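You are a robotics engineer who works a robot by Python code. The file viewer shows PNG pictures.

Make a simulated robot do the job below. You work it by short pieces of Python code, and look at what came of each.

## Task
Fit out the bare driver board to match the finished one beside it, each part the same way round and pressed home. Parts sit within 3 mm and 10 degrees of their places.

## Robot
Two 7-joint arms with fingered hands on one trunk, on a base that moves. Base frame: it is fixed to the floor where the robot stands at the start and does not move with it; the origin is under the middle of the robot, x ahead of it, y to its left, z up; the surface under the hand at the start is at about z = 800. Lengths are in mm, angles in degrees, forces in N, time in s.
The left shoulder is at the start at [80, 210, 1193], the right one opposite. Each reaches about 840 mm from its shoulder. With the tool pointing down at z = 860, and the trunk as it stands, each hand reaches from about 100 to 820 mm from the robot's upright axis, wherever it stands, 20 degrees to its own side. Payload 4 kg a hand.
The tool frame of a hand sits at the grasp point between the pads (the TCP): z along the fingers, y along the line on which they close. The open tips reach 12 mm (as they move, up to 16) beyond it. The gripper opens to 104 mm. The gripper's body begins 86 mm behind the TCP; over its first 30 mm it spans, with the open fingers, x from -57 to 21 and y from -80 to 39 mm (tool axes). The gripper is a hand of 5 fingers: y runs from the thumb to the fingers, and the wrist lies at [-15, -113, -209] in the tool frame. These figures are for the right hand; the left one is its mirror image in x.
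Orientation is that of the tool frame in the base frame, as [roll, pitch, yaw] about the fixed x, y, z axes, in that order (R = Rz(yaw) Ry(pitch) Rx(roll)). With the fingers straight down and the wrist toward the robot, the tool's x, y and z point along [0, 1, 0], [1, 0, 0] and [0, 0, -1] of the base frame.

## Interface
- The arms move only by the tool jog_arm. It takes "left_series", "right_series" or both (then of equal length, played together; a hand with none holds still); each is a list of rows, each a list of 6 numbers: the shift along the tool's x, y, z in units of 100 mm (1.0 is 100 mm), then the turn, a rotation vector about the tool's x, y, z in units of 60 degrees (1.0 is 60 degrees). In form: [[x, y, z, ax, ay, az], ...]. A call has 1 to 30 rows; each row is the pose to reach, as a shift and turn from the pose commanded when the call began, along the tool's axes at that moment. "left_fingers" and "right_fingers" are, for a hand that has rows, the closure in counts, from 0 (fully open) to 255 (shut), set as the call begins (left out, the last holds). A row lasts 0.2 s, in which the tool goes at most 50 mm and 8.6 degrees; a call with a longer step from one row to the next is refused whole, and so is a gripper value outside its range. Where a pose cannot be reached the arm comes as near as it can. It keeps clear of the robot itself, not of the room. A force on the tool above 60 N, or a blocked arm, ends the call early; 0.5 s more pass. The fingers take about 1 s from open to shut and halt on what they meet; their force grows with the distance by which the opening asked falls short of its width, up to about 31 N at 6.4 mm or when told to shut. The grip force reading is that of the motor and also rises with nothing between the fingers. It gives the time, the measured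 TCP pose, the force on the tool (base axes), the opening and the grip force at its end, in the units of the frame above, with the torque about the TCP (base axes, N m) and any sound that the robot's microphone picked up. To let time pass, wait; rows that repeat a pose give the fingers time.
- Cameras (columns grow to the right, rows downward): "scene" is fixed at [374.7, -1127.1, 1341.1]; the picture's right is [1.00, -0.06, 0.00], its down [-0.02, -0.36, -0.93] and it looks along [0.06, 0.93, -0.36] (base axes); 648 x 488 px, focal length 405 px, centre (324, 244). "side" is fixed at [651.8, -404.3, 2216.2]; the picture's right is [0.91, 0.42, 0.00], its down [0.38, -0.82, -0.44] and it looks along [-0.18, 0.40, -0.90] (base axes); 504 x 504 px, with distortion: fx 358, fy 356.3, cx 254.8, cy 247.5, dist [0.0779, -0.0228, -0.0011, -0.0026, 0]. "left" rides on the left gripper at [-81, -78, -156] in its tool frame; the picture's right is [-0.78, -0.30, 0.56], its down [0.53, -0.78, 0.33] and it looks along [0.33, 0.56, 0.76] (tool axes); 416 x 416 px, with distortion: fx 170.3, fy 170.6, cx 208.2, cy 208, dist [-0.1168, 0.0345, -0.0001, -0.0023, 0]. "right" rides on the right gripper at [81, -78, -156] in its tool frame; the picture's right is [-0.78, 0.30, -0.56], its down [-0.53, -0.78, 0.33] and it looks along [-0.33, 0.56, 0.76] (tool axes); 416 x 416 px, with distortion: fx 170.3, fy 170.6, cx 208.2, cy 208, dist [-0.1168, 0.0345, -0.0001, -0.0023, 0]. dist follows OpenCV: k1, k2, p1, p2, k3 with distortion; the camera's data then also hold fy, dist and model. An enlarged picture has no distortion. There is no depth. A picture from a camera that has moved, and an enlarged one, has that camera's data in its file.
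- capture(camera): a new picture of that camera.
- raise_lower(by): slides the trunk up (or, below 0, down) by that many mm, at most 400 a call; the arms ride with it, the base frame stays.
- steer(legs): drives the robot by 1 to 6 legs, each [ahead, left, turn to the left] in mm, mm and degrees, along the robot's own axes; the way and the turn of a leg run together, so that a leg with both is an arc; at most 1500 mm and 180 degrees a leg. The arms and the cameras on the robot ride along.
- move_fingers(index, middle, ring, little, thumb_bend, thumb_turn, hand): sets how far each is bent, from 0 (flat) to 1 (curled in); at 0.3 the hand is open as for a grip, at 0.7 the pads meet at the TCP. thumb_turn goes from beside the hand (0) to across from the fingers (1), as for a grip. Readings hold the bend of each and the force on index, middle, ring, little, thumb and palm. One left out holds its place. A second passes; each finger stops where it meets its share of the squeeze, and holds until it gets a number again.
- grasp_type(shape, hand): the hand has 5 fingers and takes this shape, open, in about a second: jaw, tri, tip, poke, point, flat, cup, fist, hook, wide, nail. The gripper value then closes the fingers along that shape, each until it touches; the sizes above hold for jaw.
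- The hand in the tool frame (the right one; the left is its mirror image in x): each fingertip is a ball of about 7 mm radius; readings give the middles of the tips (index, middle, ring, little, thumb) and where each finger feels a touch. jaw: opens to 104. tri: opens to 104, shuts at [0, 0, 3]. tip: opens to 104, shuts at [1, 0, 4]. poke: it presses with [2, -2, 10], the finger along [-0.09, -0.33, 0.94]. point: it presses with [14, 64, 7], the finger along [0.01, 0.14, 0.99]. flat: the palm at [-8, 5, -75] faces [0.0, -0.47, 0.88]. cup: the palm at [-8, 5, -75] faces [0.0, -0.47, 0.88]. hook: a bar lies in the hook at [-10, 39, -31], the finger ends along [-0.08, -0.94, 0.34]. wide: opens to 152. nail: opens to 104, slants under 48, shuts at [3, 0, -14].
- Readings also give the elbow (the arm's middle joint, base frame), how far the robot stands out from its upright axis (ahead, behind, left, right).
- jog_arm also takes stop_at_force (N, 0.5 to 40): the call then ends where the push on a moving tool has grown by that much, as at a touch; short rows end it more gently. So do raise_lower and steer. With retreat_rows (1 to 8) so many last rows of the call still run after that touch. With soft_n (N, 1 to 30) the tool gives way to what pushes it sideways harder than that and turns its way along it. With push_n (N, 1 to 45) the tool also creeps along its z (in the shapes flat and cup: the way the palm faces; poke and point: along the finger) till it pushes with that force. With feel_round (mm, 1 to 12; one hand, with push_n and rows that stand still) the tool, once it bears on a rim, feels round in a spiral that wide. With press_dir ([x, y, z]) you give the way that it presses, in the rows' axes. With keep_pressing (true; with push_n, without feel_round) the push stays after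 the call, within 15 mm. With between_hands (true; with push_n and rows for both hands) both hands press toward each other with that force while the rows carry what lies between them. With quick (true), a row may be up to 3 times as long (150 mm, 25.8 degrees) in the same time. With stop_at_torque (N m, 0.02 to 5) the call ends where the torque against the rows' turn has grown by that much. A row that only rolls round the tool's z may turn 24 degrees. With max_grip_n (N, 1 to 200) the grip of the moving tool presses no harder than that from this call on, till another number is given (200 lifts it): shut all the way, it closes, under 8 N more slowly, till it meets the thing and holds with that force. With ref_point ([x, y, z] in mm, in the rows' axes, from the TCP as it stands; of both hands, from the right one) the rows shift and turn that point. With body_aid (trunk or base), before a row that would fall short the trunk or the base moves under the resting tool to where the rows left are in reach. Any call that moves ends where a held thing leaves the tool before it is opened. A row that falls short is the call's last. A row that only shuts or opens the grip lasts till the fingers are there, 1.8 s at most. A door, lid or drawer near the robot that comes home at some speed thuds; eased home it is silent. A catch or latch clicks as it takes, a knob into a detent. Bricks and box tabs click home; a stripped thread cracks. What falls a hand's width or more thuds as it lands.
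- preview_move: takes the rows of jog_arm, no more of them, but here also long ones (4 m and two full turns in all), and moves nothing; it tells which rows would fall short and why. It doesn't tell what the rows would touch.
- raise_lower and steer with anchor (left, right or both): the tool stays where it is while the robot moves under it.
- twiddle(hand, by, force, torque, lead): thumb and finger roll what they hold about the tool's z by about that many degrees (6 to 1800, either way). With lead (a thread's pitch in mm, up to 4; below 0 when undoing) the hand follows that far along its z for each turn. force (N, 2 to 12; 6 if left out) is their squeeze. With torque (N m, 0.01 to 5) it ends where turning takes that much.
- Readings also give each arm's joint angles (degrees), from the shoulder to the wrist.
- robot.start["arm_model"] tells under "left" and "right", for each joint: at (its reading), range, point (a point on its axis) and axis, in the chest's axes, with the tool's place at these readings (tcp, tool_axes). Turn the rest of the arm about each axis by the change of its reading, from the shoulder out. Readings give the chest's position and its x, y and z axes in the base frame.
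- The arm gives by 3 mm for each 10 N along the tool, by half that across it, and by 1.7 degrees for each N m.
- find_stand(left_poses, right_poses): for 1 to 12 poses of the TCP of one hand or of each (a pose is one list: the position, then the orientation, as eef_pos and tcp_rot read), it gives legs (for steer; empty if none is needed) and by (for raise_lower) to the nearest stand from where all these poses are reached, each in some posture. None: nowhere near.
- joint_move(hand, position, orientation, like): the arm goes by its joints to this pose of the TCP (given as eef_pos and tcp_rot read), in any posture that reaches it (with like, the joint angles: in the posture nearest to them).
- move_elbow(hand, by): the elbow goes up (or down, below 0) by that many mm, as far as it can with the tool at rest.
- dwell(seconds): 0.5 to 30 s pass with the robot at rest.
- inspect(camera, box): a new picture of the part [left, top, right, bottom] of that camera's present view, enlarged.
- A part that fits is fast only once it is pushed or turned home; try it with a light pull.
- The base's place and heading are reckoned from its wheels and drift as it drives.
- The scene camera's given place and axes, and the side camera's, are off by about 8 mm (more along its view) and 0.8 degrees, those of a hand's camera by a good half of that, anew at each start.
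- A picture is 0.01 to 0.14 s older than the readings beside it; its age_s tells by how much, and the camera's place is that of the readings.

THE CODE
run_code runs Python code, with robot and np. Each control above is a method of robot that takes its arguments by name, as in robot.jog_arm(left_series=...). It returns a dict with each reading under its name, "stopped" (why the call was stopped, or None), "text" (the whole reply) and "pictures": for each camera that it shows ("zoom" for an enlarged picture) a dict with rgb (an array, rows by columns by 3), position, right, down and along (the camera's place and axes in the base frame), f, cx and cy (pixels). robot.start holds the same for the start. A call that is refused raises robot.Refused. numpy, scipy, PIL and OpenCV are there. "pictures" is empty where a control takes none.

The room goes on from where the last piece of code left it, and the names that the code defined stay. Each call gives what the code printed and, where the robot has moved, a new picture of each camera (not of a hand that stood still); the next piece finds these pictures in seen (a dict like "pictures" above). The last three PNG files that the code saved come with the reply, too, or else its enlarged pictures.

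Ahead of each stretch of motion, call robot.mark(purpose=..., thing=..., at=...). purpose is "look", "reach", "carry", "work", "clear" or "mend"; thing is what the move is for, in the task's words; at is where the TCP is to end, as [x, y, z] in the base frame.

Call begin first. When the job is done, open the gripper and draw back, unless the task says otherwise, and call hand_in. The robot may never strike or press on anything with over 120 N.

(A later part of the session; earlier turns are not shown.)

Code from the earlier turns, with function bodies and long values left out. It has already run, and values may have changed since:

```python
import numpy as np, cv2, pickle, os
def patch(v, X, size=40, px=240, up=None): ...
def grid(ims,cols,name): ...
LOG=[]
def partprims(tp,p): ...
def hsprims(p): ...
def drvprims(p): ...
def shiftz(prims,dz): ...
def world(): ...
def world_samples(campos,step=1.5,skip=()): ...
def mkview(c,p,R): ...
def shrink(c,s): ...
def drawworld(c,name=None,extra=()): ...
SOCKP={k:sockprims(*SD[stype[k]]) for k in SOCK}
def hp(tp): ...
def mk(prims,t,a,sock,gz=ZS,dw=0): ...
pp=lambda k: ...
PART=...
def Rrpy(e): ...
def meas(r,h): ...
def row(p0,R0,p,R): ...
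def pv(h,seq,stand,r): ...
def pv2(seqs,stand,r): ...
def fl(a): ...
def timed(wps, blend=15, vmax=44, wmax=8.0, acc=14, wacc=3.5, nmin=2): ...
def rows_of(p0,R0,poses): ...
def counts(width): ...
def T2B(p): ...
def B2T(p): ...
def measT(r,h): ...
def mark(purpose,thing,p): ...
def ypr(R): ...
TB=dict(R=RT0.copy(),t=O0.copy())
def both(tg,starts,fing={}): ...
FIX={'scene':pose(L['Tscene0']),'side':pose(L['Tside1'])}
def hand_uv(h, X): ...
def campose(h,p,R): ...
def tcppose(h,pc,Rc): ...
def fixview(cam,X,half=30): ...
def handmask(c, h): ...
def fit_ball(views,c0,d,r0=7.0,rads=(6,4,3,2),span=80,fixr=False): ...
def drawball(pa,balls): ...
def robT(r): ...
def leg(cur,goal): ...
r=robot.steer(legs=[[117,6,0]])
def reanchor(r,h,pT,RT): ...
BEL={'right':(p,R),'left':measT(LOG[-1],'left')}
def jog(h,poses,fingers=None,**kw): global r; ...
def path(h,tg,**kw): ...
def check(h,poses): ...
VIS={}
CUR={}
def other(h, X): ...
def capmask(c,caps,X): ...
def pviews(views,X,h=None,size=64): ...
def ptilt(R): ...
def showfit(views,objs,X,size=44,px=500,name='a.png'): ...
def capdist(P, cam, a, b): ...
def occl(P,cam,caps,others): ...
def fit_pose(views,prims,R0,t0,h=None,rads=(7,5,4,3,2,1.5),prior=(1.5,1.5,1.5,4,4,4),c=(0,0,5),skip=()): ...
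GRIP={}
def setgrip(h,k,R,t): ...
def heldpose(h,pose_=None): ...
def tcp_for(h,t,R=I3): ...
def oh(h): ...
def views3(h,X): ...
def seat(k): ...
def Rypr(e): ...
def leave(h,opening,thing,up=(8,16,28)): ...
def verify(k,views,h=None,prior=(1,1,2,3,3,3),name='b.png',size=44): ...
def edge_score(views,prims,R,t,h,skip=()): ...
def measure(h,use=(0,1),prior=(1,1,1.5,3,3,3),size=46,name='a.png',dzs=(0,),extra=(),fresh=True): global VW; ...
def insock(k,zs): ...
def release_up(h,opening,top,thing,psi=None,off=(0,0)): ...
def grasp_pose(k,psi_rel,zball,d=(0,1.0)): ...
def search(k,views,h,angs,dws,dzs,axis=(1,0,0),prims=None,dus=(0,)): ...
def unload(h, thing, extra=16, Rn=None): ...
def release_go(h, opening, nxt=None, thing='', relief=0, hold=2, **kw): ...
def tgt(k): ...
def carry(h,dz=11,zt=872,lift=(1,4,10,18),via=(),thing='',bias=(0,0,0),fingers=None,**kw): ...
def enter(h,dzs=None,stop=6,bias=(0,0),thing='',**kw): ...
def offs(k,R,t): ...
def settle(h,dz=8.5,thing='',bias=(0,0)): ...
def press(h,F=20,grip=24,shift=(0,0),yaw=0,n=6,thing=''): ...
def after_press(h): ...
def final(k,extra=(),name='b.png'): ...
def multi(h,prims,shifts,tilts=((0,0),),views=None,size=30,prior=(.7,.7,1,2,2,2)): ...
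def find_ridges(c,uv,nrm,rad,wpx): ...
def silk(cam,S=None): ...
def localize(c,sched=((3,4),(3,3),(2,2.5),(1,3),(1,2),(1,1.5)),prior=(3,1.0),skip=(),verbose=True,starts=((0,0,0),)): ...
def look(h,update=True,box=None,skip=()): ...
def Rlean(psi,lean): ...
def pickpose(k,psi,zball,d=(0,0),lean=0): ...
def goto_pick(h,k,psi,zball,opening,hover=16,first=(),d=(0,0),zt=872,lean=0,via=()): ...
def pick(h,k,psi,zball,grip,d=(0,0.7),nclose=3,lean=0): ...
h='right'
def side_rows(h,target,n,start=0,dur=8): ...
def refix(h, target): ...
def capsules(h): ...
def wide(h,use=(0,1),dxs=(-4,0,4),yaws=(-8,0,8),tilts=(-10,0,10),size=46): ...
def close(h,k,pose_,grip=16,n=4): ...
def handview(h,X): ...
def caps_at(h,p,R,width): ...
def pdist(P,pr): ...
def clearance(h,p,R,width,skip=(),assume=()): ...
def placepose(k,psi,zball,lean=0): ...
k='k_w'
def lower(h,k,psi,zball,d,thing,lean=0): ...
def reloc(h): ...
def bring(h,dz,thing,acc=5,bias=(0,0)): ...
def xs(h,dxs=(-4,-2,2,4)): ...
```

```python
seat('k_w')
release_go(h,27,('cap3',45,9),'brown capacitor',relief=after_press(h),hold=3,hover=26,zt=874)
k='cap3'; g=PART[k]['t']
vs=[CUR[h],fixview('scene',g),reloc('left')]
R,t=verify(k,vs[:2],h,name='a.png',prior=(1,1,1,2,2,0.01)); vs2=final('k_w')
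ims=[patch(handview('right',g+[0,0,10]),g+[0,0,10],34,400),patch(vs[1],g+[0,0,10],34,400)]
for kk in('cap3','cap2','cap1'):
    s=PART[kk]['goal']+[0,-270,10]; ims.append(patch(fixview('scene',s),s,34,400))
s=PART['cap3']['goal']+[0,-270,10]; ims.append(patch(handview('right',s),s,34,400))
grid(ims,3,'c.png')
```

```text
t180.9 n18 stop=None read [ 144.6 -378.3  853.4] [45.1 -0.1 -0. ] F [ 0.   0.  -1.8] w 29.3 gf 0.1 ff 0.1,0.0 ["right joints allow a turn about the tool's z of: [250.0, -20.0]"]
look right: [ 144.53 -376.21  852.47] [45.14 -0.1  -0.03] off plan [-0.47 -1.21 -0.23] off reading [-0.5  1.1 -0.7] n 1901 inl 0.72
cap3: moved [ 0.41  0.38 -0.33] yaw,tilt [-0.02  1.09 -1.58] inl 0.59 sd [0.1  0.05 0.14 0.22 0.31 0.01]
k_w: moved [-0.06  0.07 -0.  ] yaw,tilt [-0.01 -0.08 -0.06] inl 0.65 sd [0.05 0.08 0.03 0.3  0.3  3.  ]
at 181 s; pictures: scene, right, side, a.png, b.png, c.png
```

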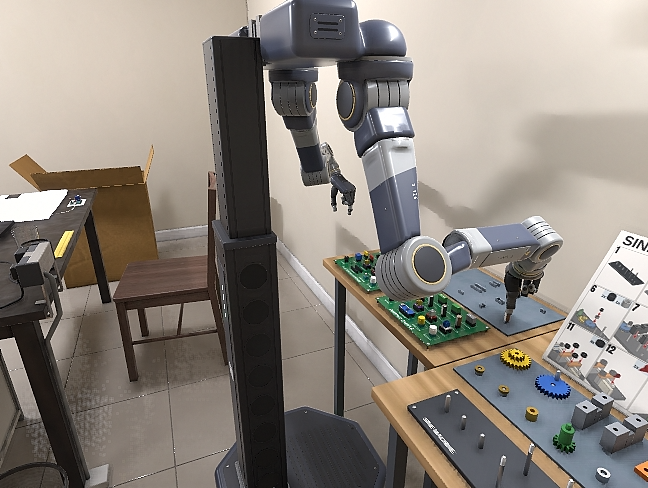

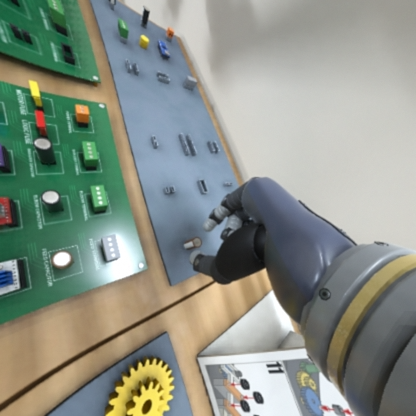

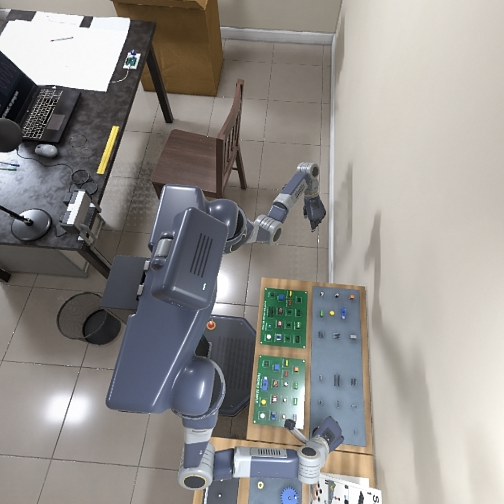

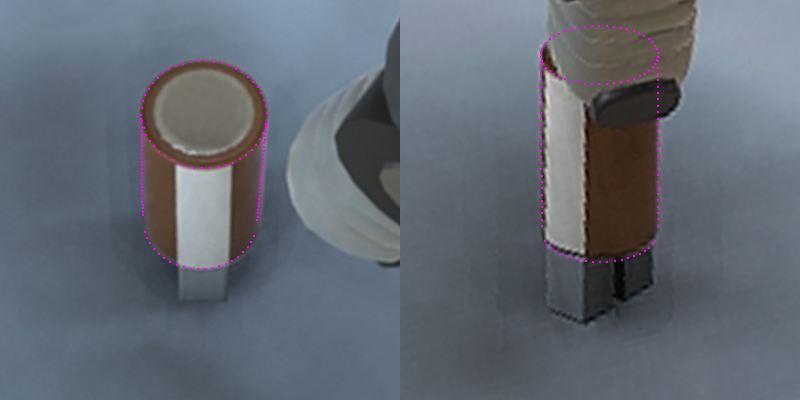

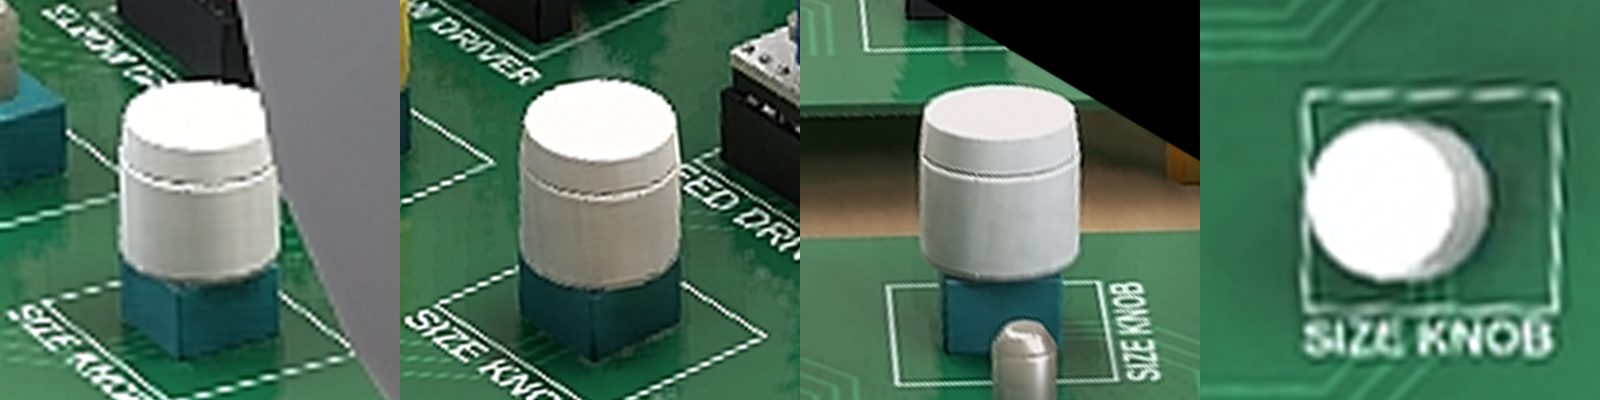

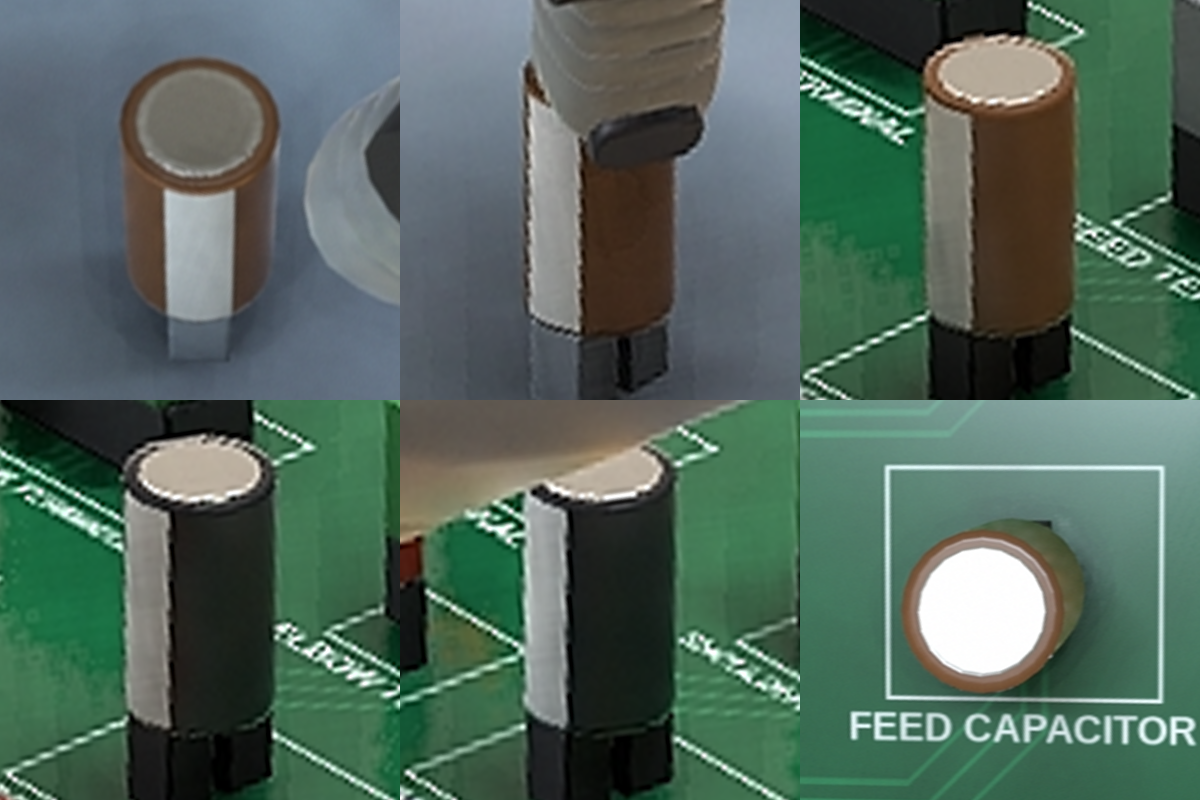

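```python
for kk in('cap1','cap2','cap3'): PART[kk]['full']=[('cyl',0,0,0,22.5,12.8),('box',-6.1,0,0.3,22.0,0.7,5.8)]
PART[k]['t']=np.array([145.2,-374.8,814.3])
pg,Rg=lower(h,k,45,9,(-0.5,0.5),'brown capacitor')
if np.linalg.norm(VIS[h][0]-pg)<2: 
    close(h,k,(pg,Rg),16); measure(h,use=(0,1,2),prior=(1,1,1.5,3,3,4))
```

```text
t182.2 n5 stop=None read [ 146.6 -375.   826.9] [45.1 -0.1 -0. ] F [-0.1  0.   0.1] w 29.3 gf 0.1 ff 0.0,0.0 ["right joints allow a turn about the tool's z of: [240.0, -20.0]"]
look right: [ 146.07 -374.46  827.67] [45.15 -0.11 -0.05] off plan [0.17 0.34 0.97] off reading [-1.1 -0.5  1. ] n 1649 inl 0.71
part in tool [ 0.4  -0.88 13.37] [0.7, 20.4, 4.0] [-0.3, -20.9, 3.6]
t183.4 n4 stop=None read [ 147.5 -376.2  827.4] [44.5  0.  -0.1] F [0.3 0.4 0.2] w 9.0 gf 13.8 ff 1.8,1.7 ["right joints allow a turn about the tool's z of: [240.0, -20.0]"]
look right: [ 146.09 -375.26  826.64] [44.63 -0.05 -0.05] off plan [ 0.18 -0.46 -0.06] off reading [-1.9 -0.  -0.6] n 1628 inl 0.71
[1.6, 10.7, 4.7] [0.4, -14.3, 2.5] [[1.0, 6.1, 4.1], None, None, None, [-0.4, -7.5, 2.6]]
cap3: off goal [ 127.29 -290.92   -6.5 ] yaw,tilt [ 0.96  0.16 -1.07] score 0.72 inl 0.65 in tool [ 0.81 -0.34 12.64] change [-0.15 -0.02  0.3 ]
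at 183 s; pictures: scene, right, side, a.png
```

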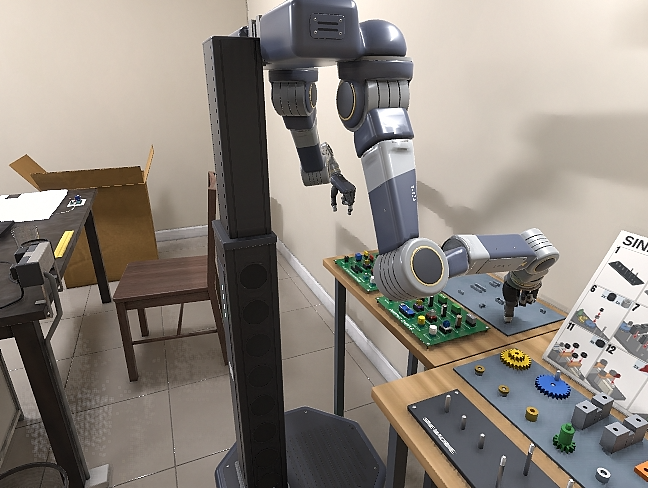

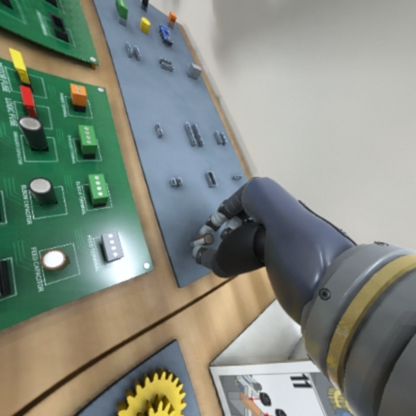

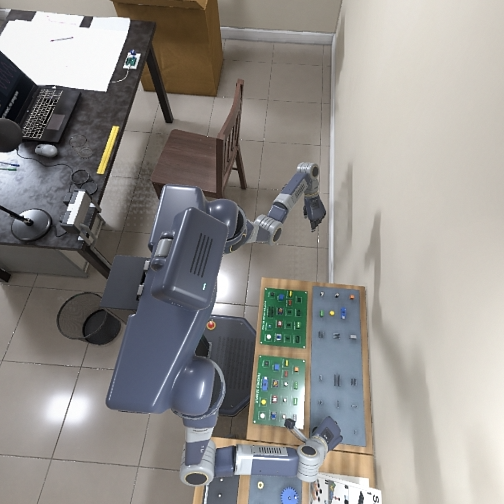

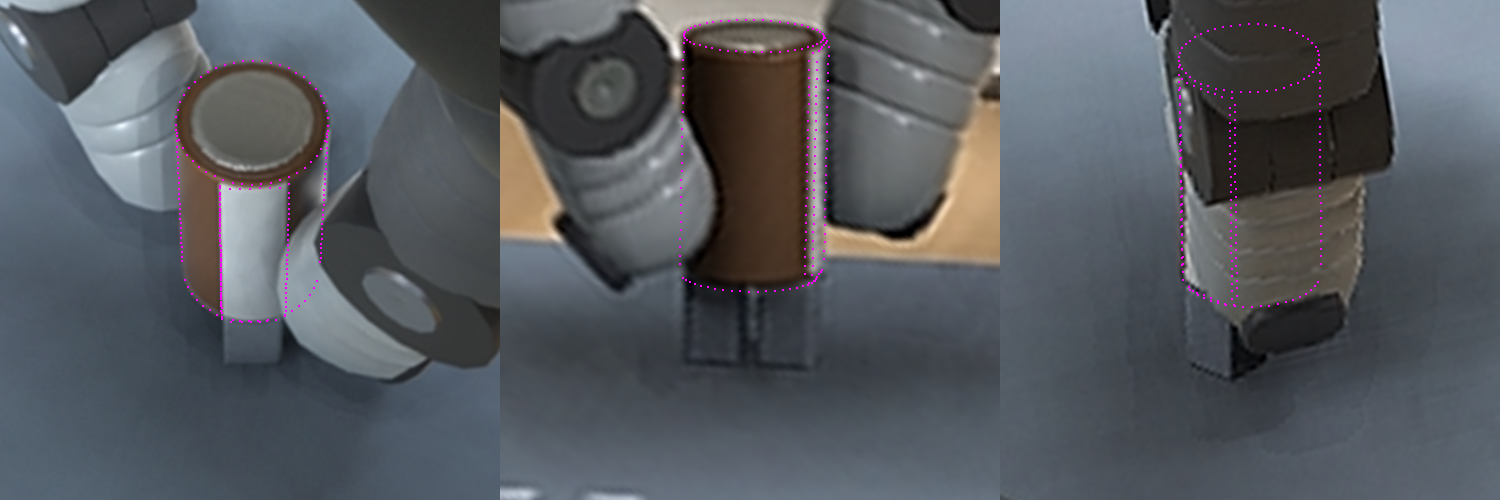

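```python
carry(h,dz=12,zt=874,lift=(0.3,1,4,10,18),thing='brown capacitor',bias=(-1,-1,0)); print(r['right_fingertips'][0],r['right_fingertips'][4]); measure(h,use=(0,1),prior=(1.5,1.5,1.5,3,3,4),extra=xs(h));
```

```text
t187.0 n16 stop=None read [ 20.2 -83.5 842.1] [43.4  0.7  0.4] F [-0.8 -0.2  0. ] w 9.6 gf 15.9 ff 13.7,13.8 ["right joints allow a turn about the tool's z of: [200.0, -110.0]"]
look right: [ 20.67 -83.08 842.79] [43.41  0.75  0.43] off plan [ 2.64  2.24 -2.34] off reading [-0.  -0.5  0.9] n 4571 inl 0.64
[1.2, 8.8, 3.9] [0.2, -11.2, 2.0]
cap3: off goal [ 0.82  1.32 10.39] yaw,tilt [ 2.37 -1.15  1.56] score 0.76 inl 0.72 in tool [ 1.47 -0.91 11.93] change [ 0.65 -0.57 -0.72]
at 187 s; pictures: scene, right, side, a.png
```

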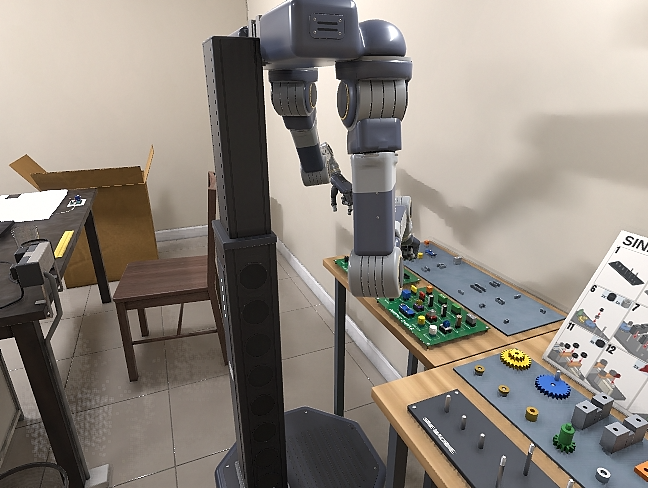

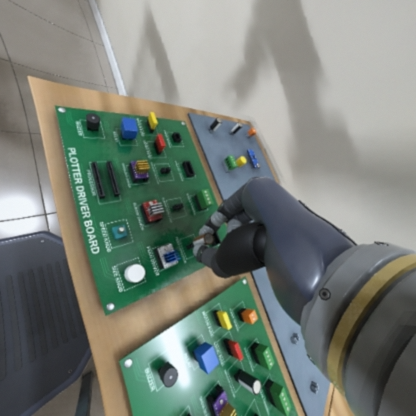

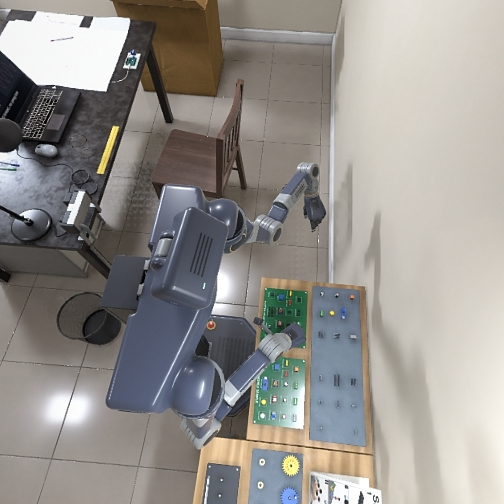

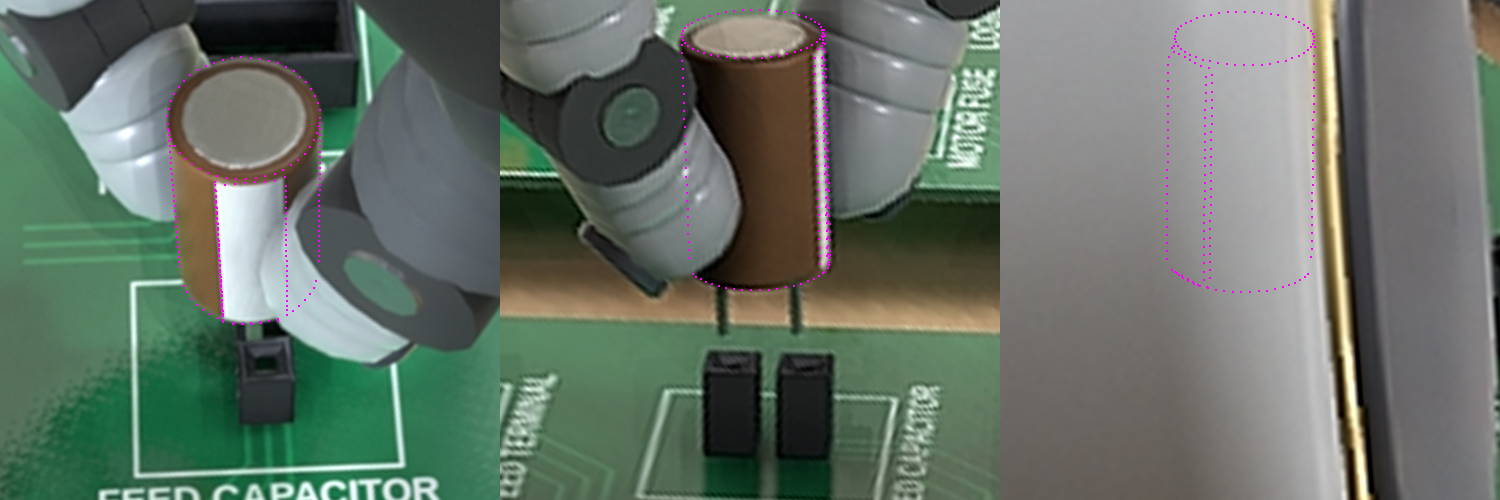

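```python
settle(h,8.5,'brown capacitor'); print(r['right_fingertips'][0],r['right_fingertips'][4]); measure(h,use=(0,1),prior=(1.5,1.5,1.5,3,3,4),extra=xs(h));
```

```text
t187.8 n2 stop=None read [ 17.7 -85.1 842.7] [40.9 -1.   0.2] F [0.2 1.  0.2] w 9.6 gf 16.2 ff 13.7,13.7 ["right joints allow a turn about the tool's z of: [200.0, -120.0]"]
look right: [ 18.86 -85.18 841.61] [40.97 -0.97  0.2 ] off plan [-0.63 -0.48  0.67] off reading [ 0.7 -1.1 -0.9] n 4575 inl 0.64
[1.2, 8.8, 3.9] [0.2, -11.2, 2.0]
cap3: off goal [-0.64 -0.5   9.13] yaw,tilt [ 0.04 -0.13  0.28] score 0.76 inl 0.68 in tool [ 1.46 -0.9  11.97] change [-0.01  0.01  0.04]
at 188 s; pictures: scene, side, a.png
```

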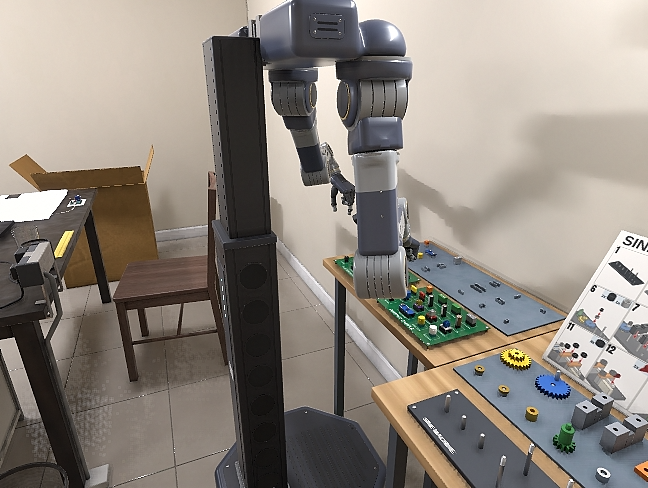

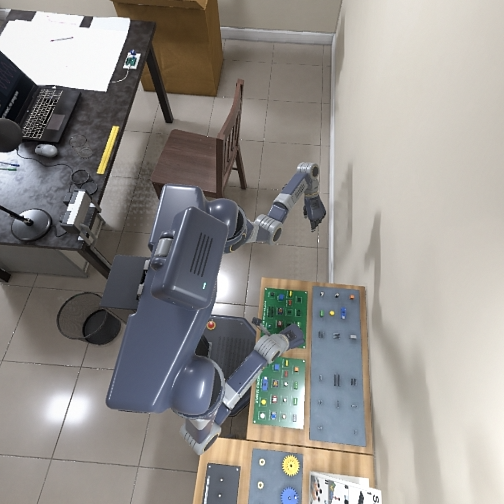

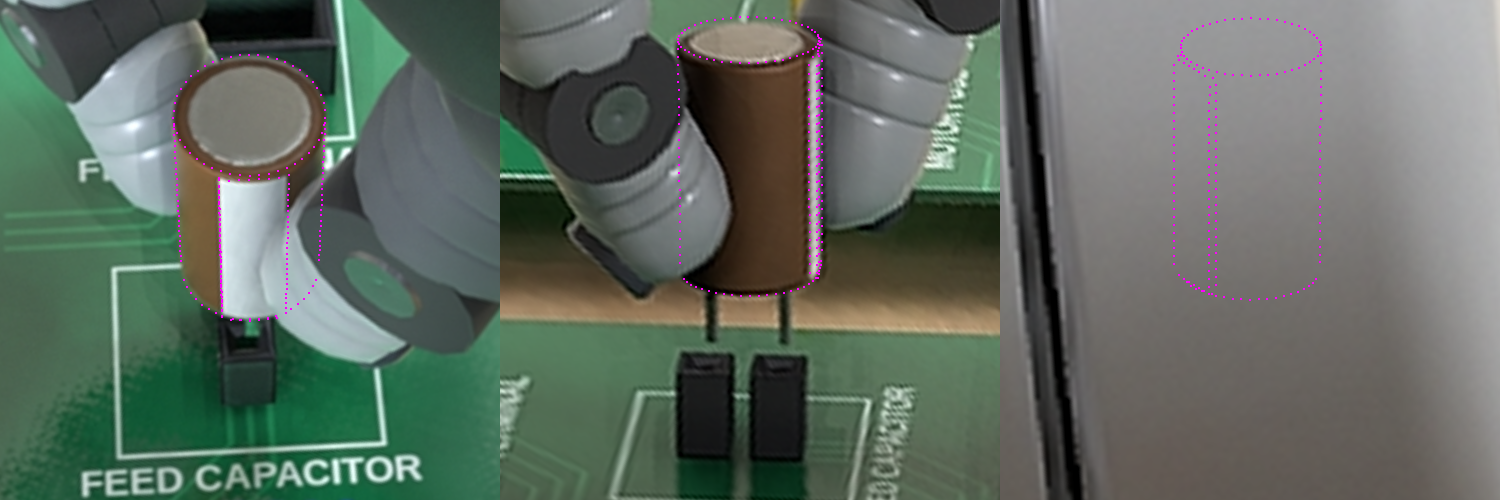

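```python
enter(h,dzs=[8.2,7.3,6,4.5,3.5],stop=5,thing='brown capacitor'); print(r['right_fingertips'][0],r['right_fingertips'][4]); measure(h,use=(0,1),prior=(1.5,1.5,1.5,3,3,4),extra=insock(k,(4,5,6)));
```

```text
t188.9 n5 stop=None read [ 18.9 -86.5 839.6] [40.9 -1.   0.2] F [0.2 0.8 2.4] w 9.6 gf 16.5 ff 14.7,13.7 ["right joints allow a turn about the tool's z of: [190.0, -120.0]"]
look right: [ 19.11 -85.36 838.58] [40.95 -1.    0.18] off plan [-0.34 -0.66  2.6 ] off reading [-0.3  0.1 -0.8] n 4525 inl 0.64
[1.2, 8.8, 3.9] [0.2, -11.2, 2.0]
cap3: off goal [-0.62 -0.25  6.38] yaw,tilt [0.17 1.94 1.47] score 0.76 inl 0.67 in tool [ 1.94 -0.78 11.7 ] change [ 0.48  0.12 -0.27]
at 189 s; pictures: scene, right, side, a.png
```

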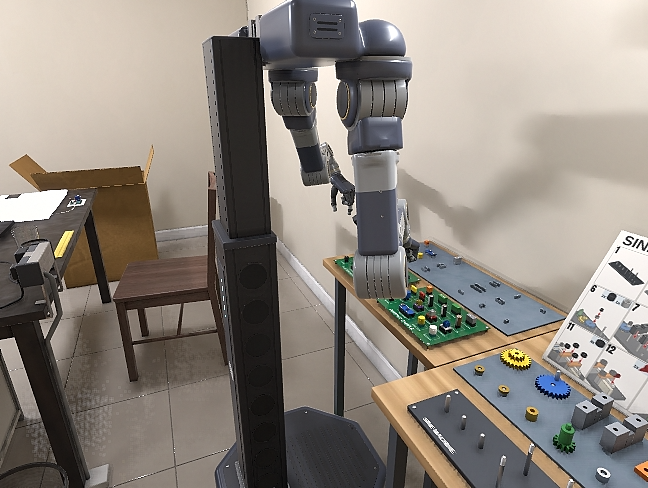

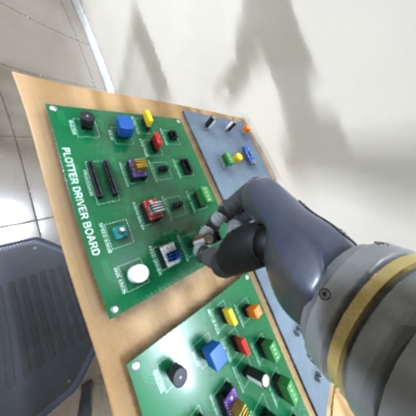

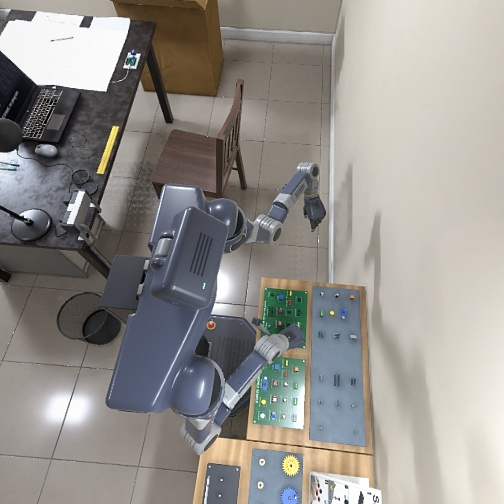

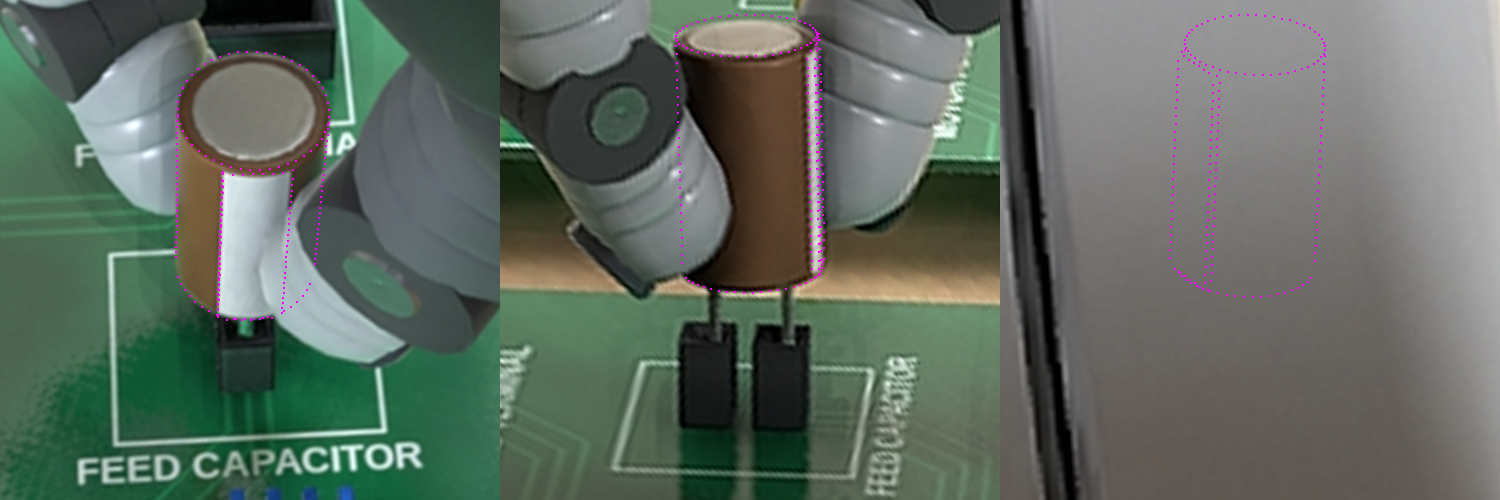

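```python
p,R=BEL[h]; mark('work','brown capacitor',VIS[h][0]+[1,0.4,-1])
jog(h,[(p+[0.7,0.3,0.3],R),(p+[1.1,0.5,0],R)]); look(h,update=False); measure(h,use=(0,1),prior=(1.5,1.5,1.5,3,3,4),extra=insock(k,(4,5,6)));
```

```text
t189.7 n2 stop=None read [ 20.  -86.1 837.9] [40.9 -1.   0.2] F [-1.5 -0.   2.9] w 9.6 gf 16.1 ff 13.8,14.8 ["right joints allow a turn about the tool's z of: [190.0, -120.0]"]
look right: [ 20.37 -85.56 837.71] [41.01 -0.95  0.16] off plan [-0.18 -1.36  1.73] off reading [-0.1 -0.5  0. ] n 4492 inl 0.64
cap3: off goal [ 0.05 -0.35  5.7 ] yaw,tilt [0.38 2.75 4.17] score 0.76 inl 0.68 in tool [ 2.41 -1.15 11.5 ] change [ 0.47 -0.37 -0.2 ]
at 190 s; pictures: scene, side, a.png
```

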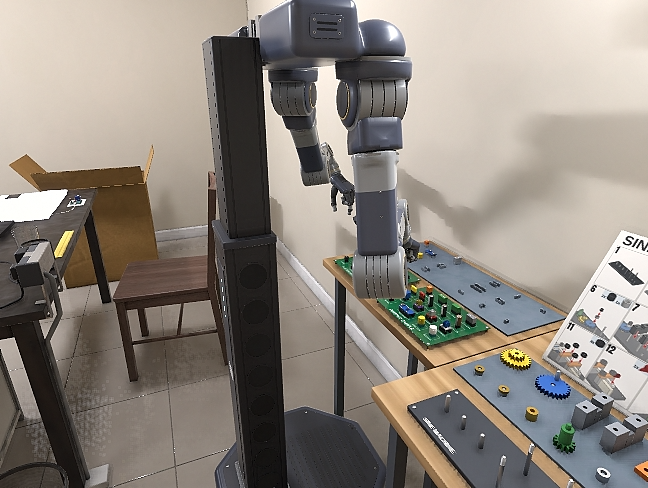

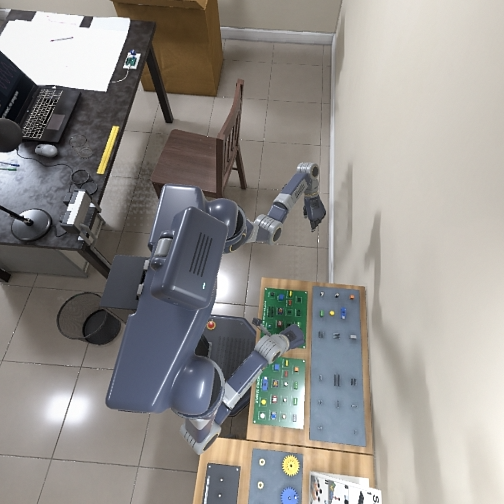

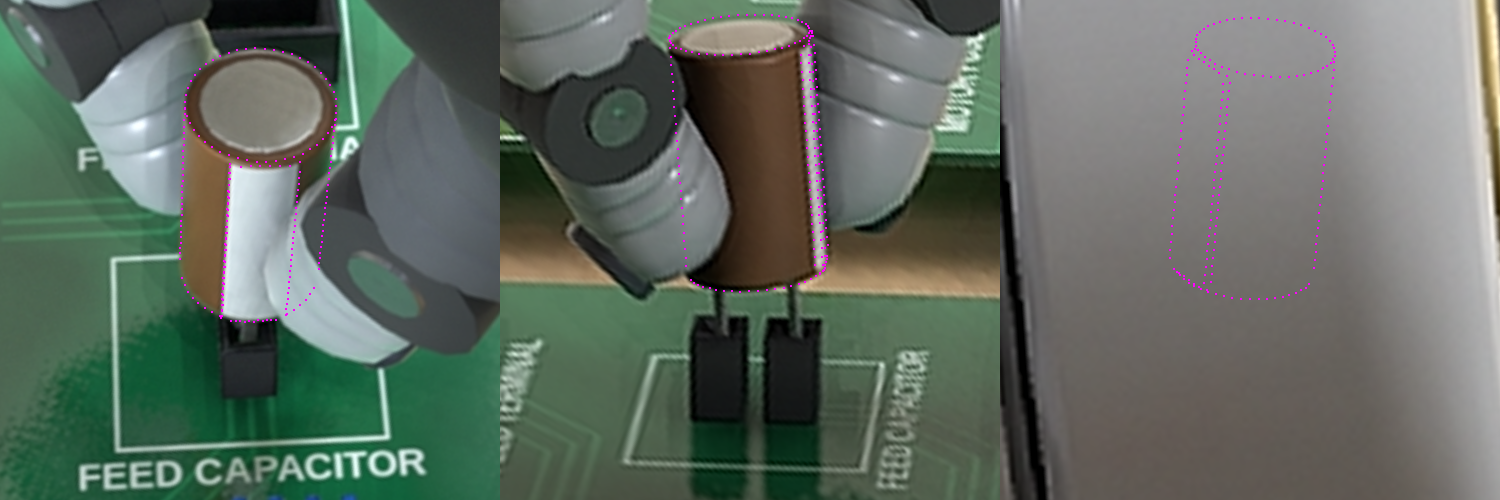

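```python
press(h,18,22,(-1.6,-0.6),0,n=7,thing='brown capacitor'); print(r['right_fingertips'][0],r['right_fingertips'][4]); measure(h,use=(0,1),prior=(1.5,1.5,1.5,3,3,4),extra=insock(k,(-0.5,1,2,4)));
```

```text
t191.3 n7 stop=None read [ 19.4 -84.9 830.6] [41.  -1.6  0.3] F [-2.3 -1.1 16.7] w 9.3 gf 21.7 ff 22.7,25.1 ["right joints allow a turn about the tool's z of: [190.0, -150.0]", 'heard: snap']
look right: [ 19.68 -84.23 830.55] [41.03 -1.67  0.35] off plan [ 0.74  0.58 -5.43] off reading [-0.3 -0.4  0.1] n 4337 inl 0.64
[0.9, 8.1, 3.3] [0.2, -11.2, 2.0]
cap3: off goal [-0.07  0.04 -0.07] yaw,tilt [ 0.81 -0.04  0.85] score 0.76 inl 0.73 in tool [ 1.29 -1.44 10.09] change [-1.12 -0.29 -1.41]
at 191 s; pictures: scene, right, side, a.png
```

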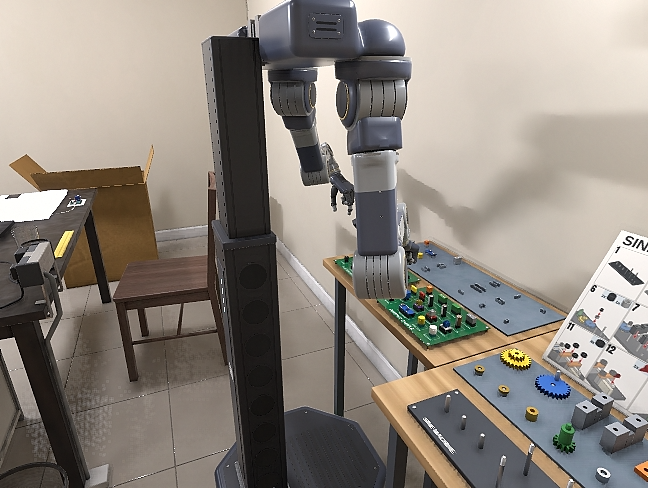

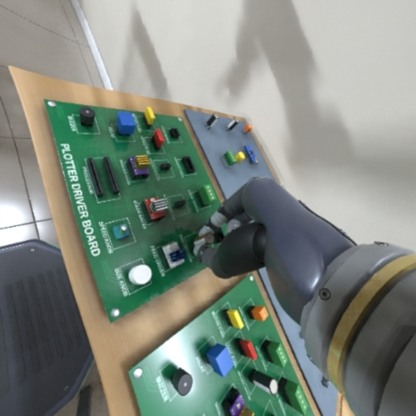

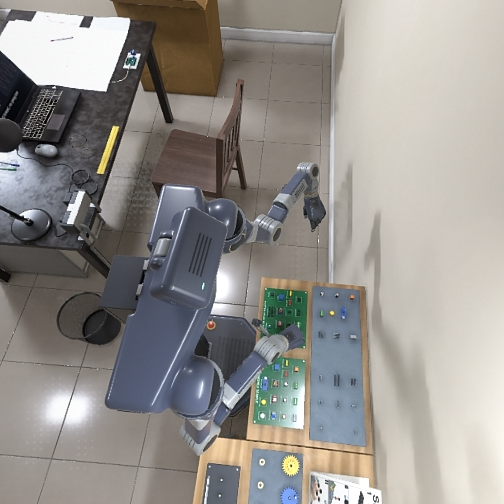

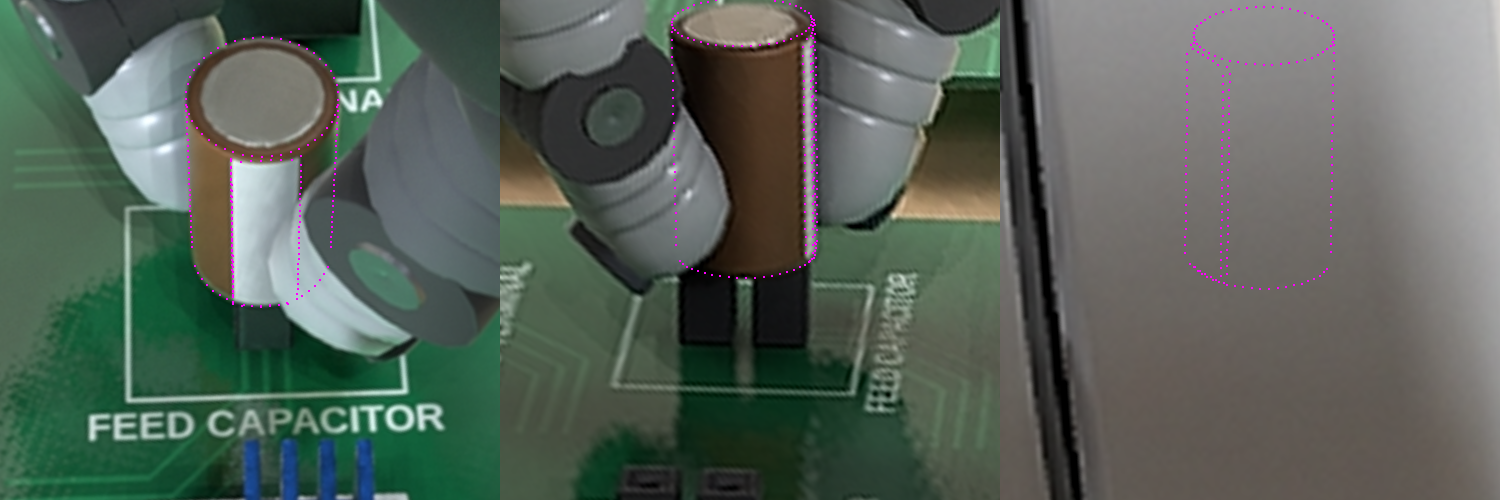

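```python
seat('cap3')
for i in range(13,27):
    q=LOG[i]; p,R=measT(q,'right'); print(i,q['time'],q['stopped'],p.round(1),ypr(R).round(1),(TB['R'].T@np.array(q['right_force'])).round(1),'w',q['right_gripper_width'],q['right_gripper_force'],q['right_fingertips'][0],q['right_fingertips'][4],q['right_finger forces'][0],q['right_finger forces'][4],q.get('right_touch'),q.get('heard'))
print(SOCKP['proc'],SOCKP['d_fe'],PART['d_w']['full'],PART['tg1']['full'],SOCKP['t_sh'],SOCKP['power'])
print(B2T([374.7,-1127.1,1341.1]),FIX['scene'][0],FIX['side'][0])
X=PART['proc']['t']+[0,0,3]; s=PART['proc']['goal']+[0,-270,3]
grid([patch(fixview('scene',X),X,56,500),patch(fixview('side',X),X,56,500),patch(handview('left',X),X,56,500),patch(handview('right',X),X,56,500),patch(handview('right',s+[0,270,-3]),s+[0,270,-3],56,500),patch(fixview('scene',s),s,56,500)],3,'a.png')
```

```text
13 26.9 None [ 190.8 -103.8  832.1] [37.4  0.2 -0.3] [-0.1 -0.3  0.5] w 29.9 0.1 [-0.2, 21.0, 3.6] [-0.6, -21.4, 2.6] 0.0 0.0 None None
14 27.7 None [ 193.3 -101.4  821.6] [37.4 -0.2  0. ] [-0.2 -0.   0. ] w 29.9 0.0 [-0.2, 21.0, 3.6] [-0.6, -21.4, 2.6] 0.0 0.0 None None
15 28.8 None [ 192.8 -101.6  820.2] [37.3 -0.3  0. ] [ 0.5  0.3 -0.7] w 13.6 13.2 [0.6, 11.3, 3.9] [0.8, -16.8, 3.3] 1.3 1.4 [[1.3, 6.4, 4.1], None, None, None, [0.3, -9.8, 3.5]] None
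16 31.9 None [-16.9 -84.4 839.1] [-1.5  0.5  0.1] [-0.6 -0.9  0.1] w 13.2 14.5 [0.4, 10.3, 4.1] [-0.2, -15.4, 2.0] 12.2 12.3 [[1.5, 5.6, 2.5], None, None, None, [-0.6, -9.9, 1.3]] None
17 33.4 None [-17.5 -86.4 830.4] [-1.8 -1.5  0.1] [-1.4  0.9  4.9] w 13.2 13.7 [0.4, 10.3, 4.1] [-0.2, -15.4, 2.0] 12.0 13.5 [[1.1, 6.0, 2.8], None, None, None, [-0.6, -9.7, 2.3]] None
18 34.4 None [-16.5 -86.1 845.1] [ 0.2 -0.3  0.3] [-0.1 -0.6  0.9] w 23.0 0.1 [0.1, 17.1, 3.4] [0.1, -19.8, 2.8] 0.0 0.0 None None
19 36.7 None [-19.5 -76.1 834.6] [ -0.    0.2 -39.5] [ 0.3 -0.3  1.2] w 29.4 0.0 [-0.1, 21.1, 3.4] [0.3, -21.8, 2.0] 0.0 0.0 None None
20 38.2 None [-17.1 -75.4 836.3] [  0.1  -0.5 -39.7] [1.2 1.4 5.9] w 8.6 13.3 [1.5, 6.3, 2.3] [0.2, -7.5, 0.9] 16.8 7.8 [[-1.8, 6.0, 9.1], None, None, None, [-3.6, -9.3, 9.1]] None
21 40.4 None [-17.4 -84.4 840.3] [ 0.4 -0.6 -0.1] [-0.8  2.7  4.3] w 7.2 13.9 [2.2, 6.8, 2.8] [0.2, -7.5, 0.9] 10.4 9.8 [[-2.2, 7.7, 10.5], None, None, None, [-6.6, -9.1, 8.4]] None
22 41.3 None [-17.6 -87.  840.6] [ 0.5 -0.7  0.4] [0.4 8.9 4.9] w 7.2 14.1 [2.2, 6.8, 2.8] [0.7, -8.0, 1.2] 18.4 10.1 [[-0.4, 5.8, 10.3], None, None, None, [-5.6, -10.1, 9.0]] None
23 42.8 None [-17.3 -88.7 838.9] [ 0.1 -0.6 17.7] [ 2.2 -2.2  2.7] w 7.2 13.8 [2.2, 6.8, 2.8] [0.4, -6.6, 1.5] 10.4 14.3 [[-3.1, 4.9, 10.3], None, None, None, [-3.9, -7.8, 9.5]] None
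24 44.4 None [-17.1 -87.7 833.6] [ 0.2 -0.9 18. ] [-1.4 -3.9 22.3] w 7.3 14.1 [2.2, 6.8, 2.8] [0.4, -6.6, 1.5] 14.8 33.9 [[-1.6, 6.6, 9.0], None, None, None, [-3.8, -8.2, 8.9]] snap
25 45.7 stopped in row 3 (right hand): the held thing left the tool; the commanded pose is now the measured one [-18.3 -88.6 852.6] [ 0.2 -0.3 17.7] [-0.4  0.3 -0.1] w 0.0 9.4 [1.0, 5.5, 5.2] [-0.8, -7.3, 2.6] 0.0 0.0 None None
26 49.2 None [ 250.3 -142.9  836.5] [79.9  0.2 -0.1] [ 0.8 -0.4  0.5] w 21.5 0.1 [-0.4, 18.3, 4.0] [-0.3, -19.5, 3.4] 0.0 0.0 None None
[('box', -7.55, 0, 811.96, 820.5600000000001, 4.8, 40.3), ('box', 7.55, 0, 811.96, 820.5600000000001, 4.8, 40.3)] [('box', -6.5, 0, 811.96, 820.5600000000001, 4.72, 22.6), ('box', 6.5, 0, 811.96, 820.5600000000001, 4.72, 22.6)] [('box', 0, 0, 2.9, 4.5, 16, 21.9), ('box', 0, -2, 4.5, 5.4, 8, 8), ('cyl', 0, 7.8, 4.5, 6.3, 4.2), ('box', -6.5, 0, 0, 2.9, 2.6, 21), ('box', 6.5, 0, 0, 2.9, 2.6, 21)] [('box', 0, 0, 0, 14, 11.85, 21.9), ('box', 0, 0, -7, 0, 6, 18.2)] [('box', 0, 0, 811.96, 820.46, 10.4, 22.9)] [('box', 0, 0, 811.96, 820.46, 10.4, 12.7)]
[-566.74608442 -973.70485743 1341.10028338] [-575.460059   -974.86155501 1336.58315132] [ -71.8440892  -382.28755417 2216.64267107]
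at 191 s; pictures: a.png
```

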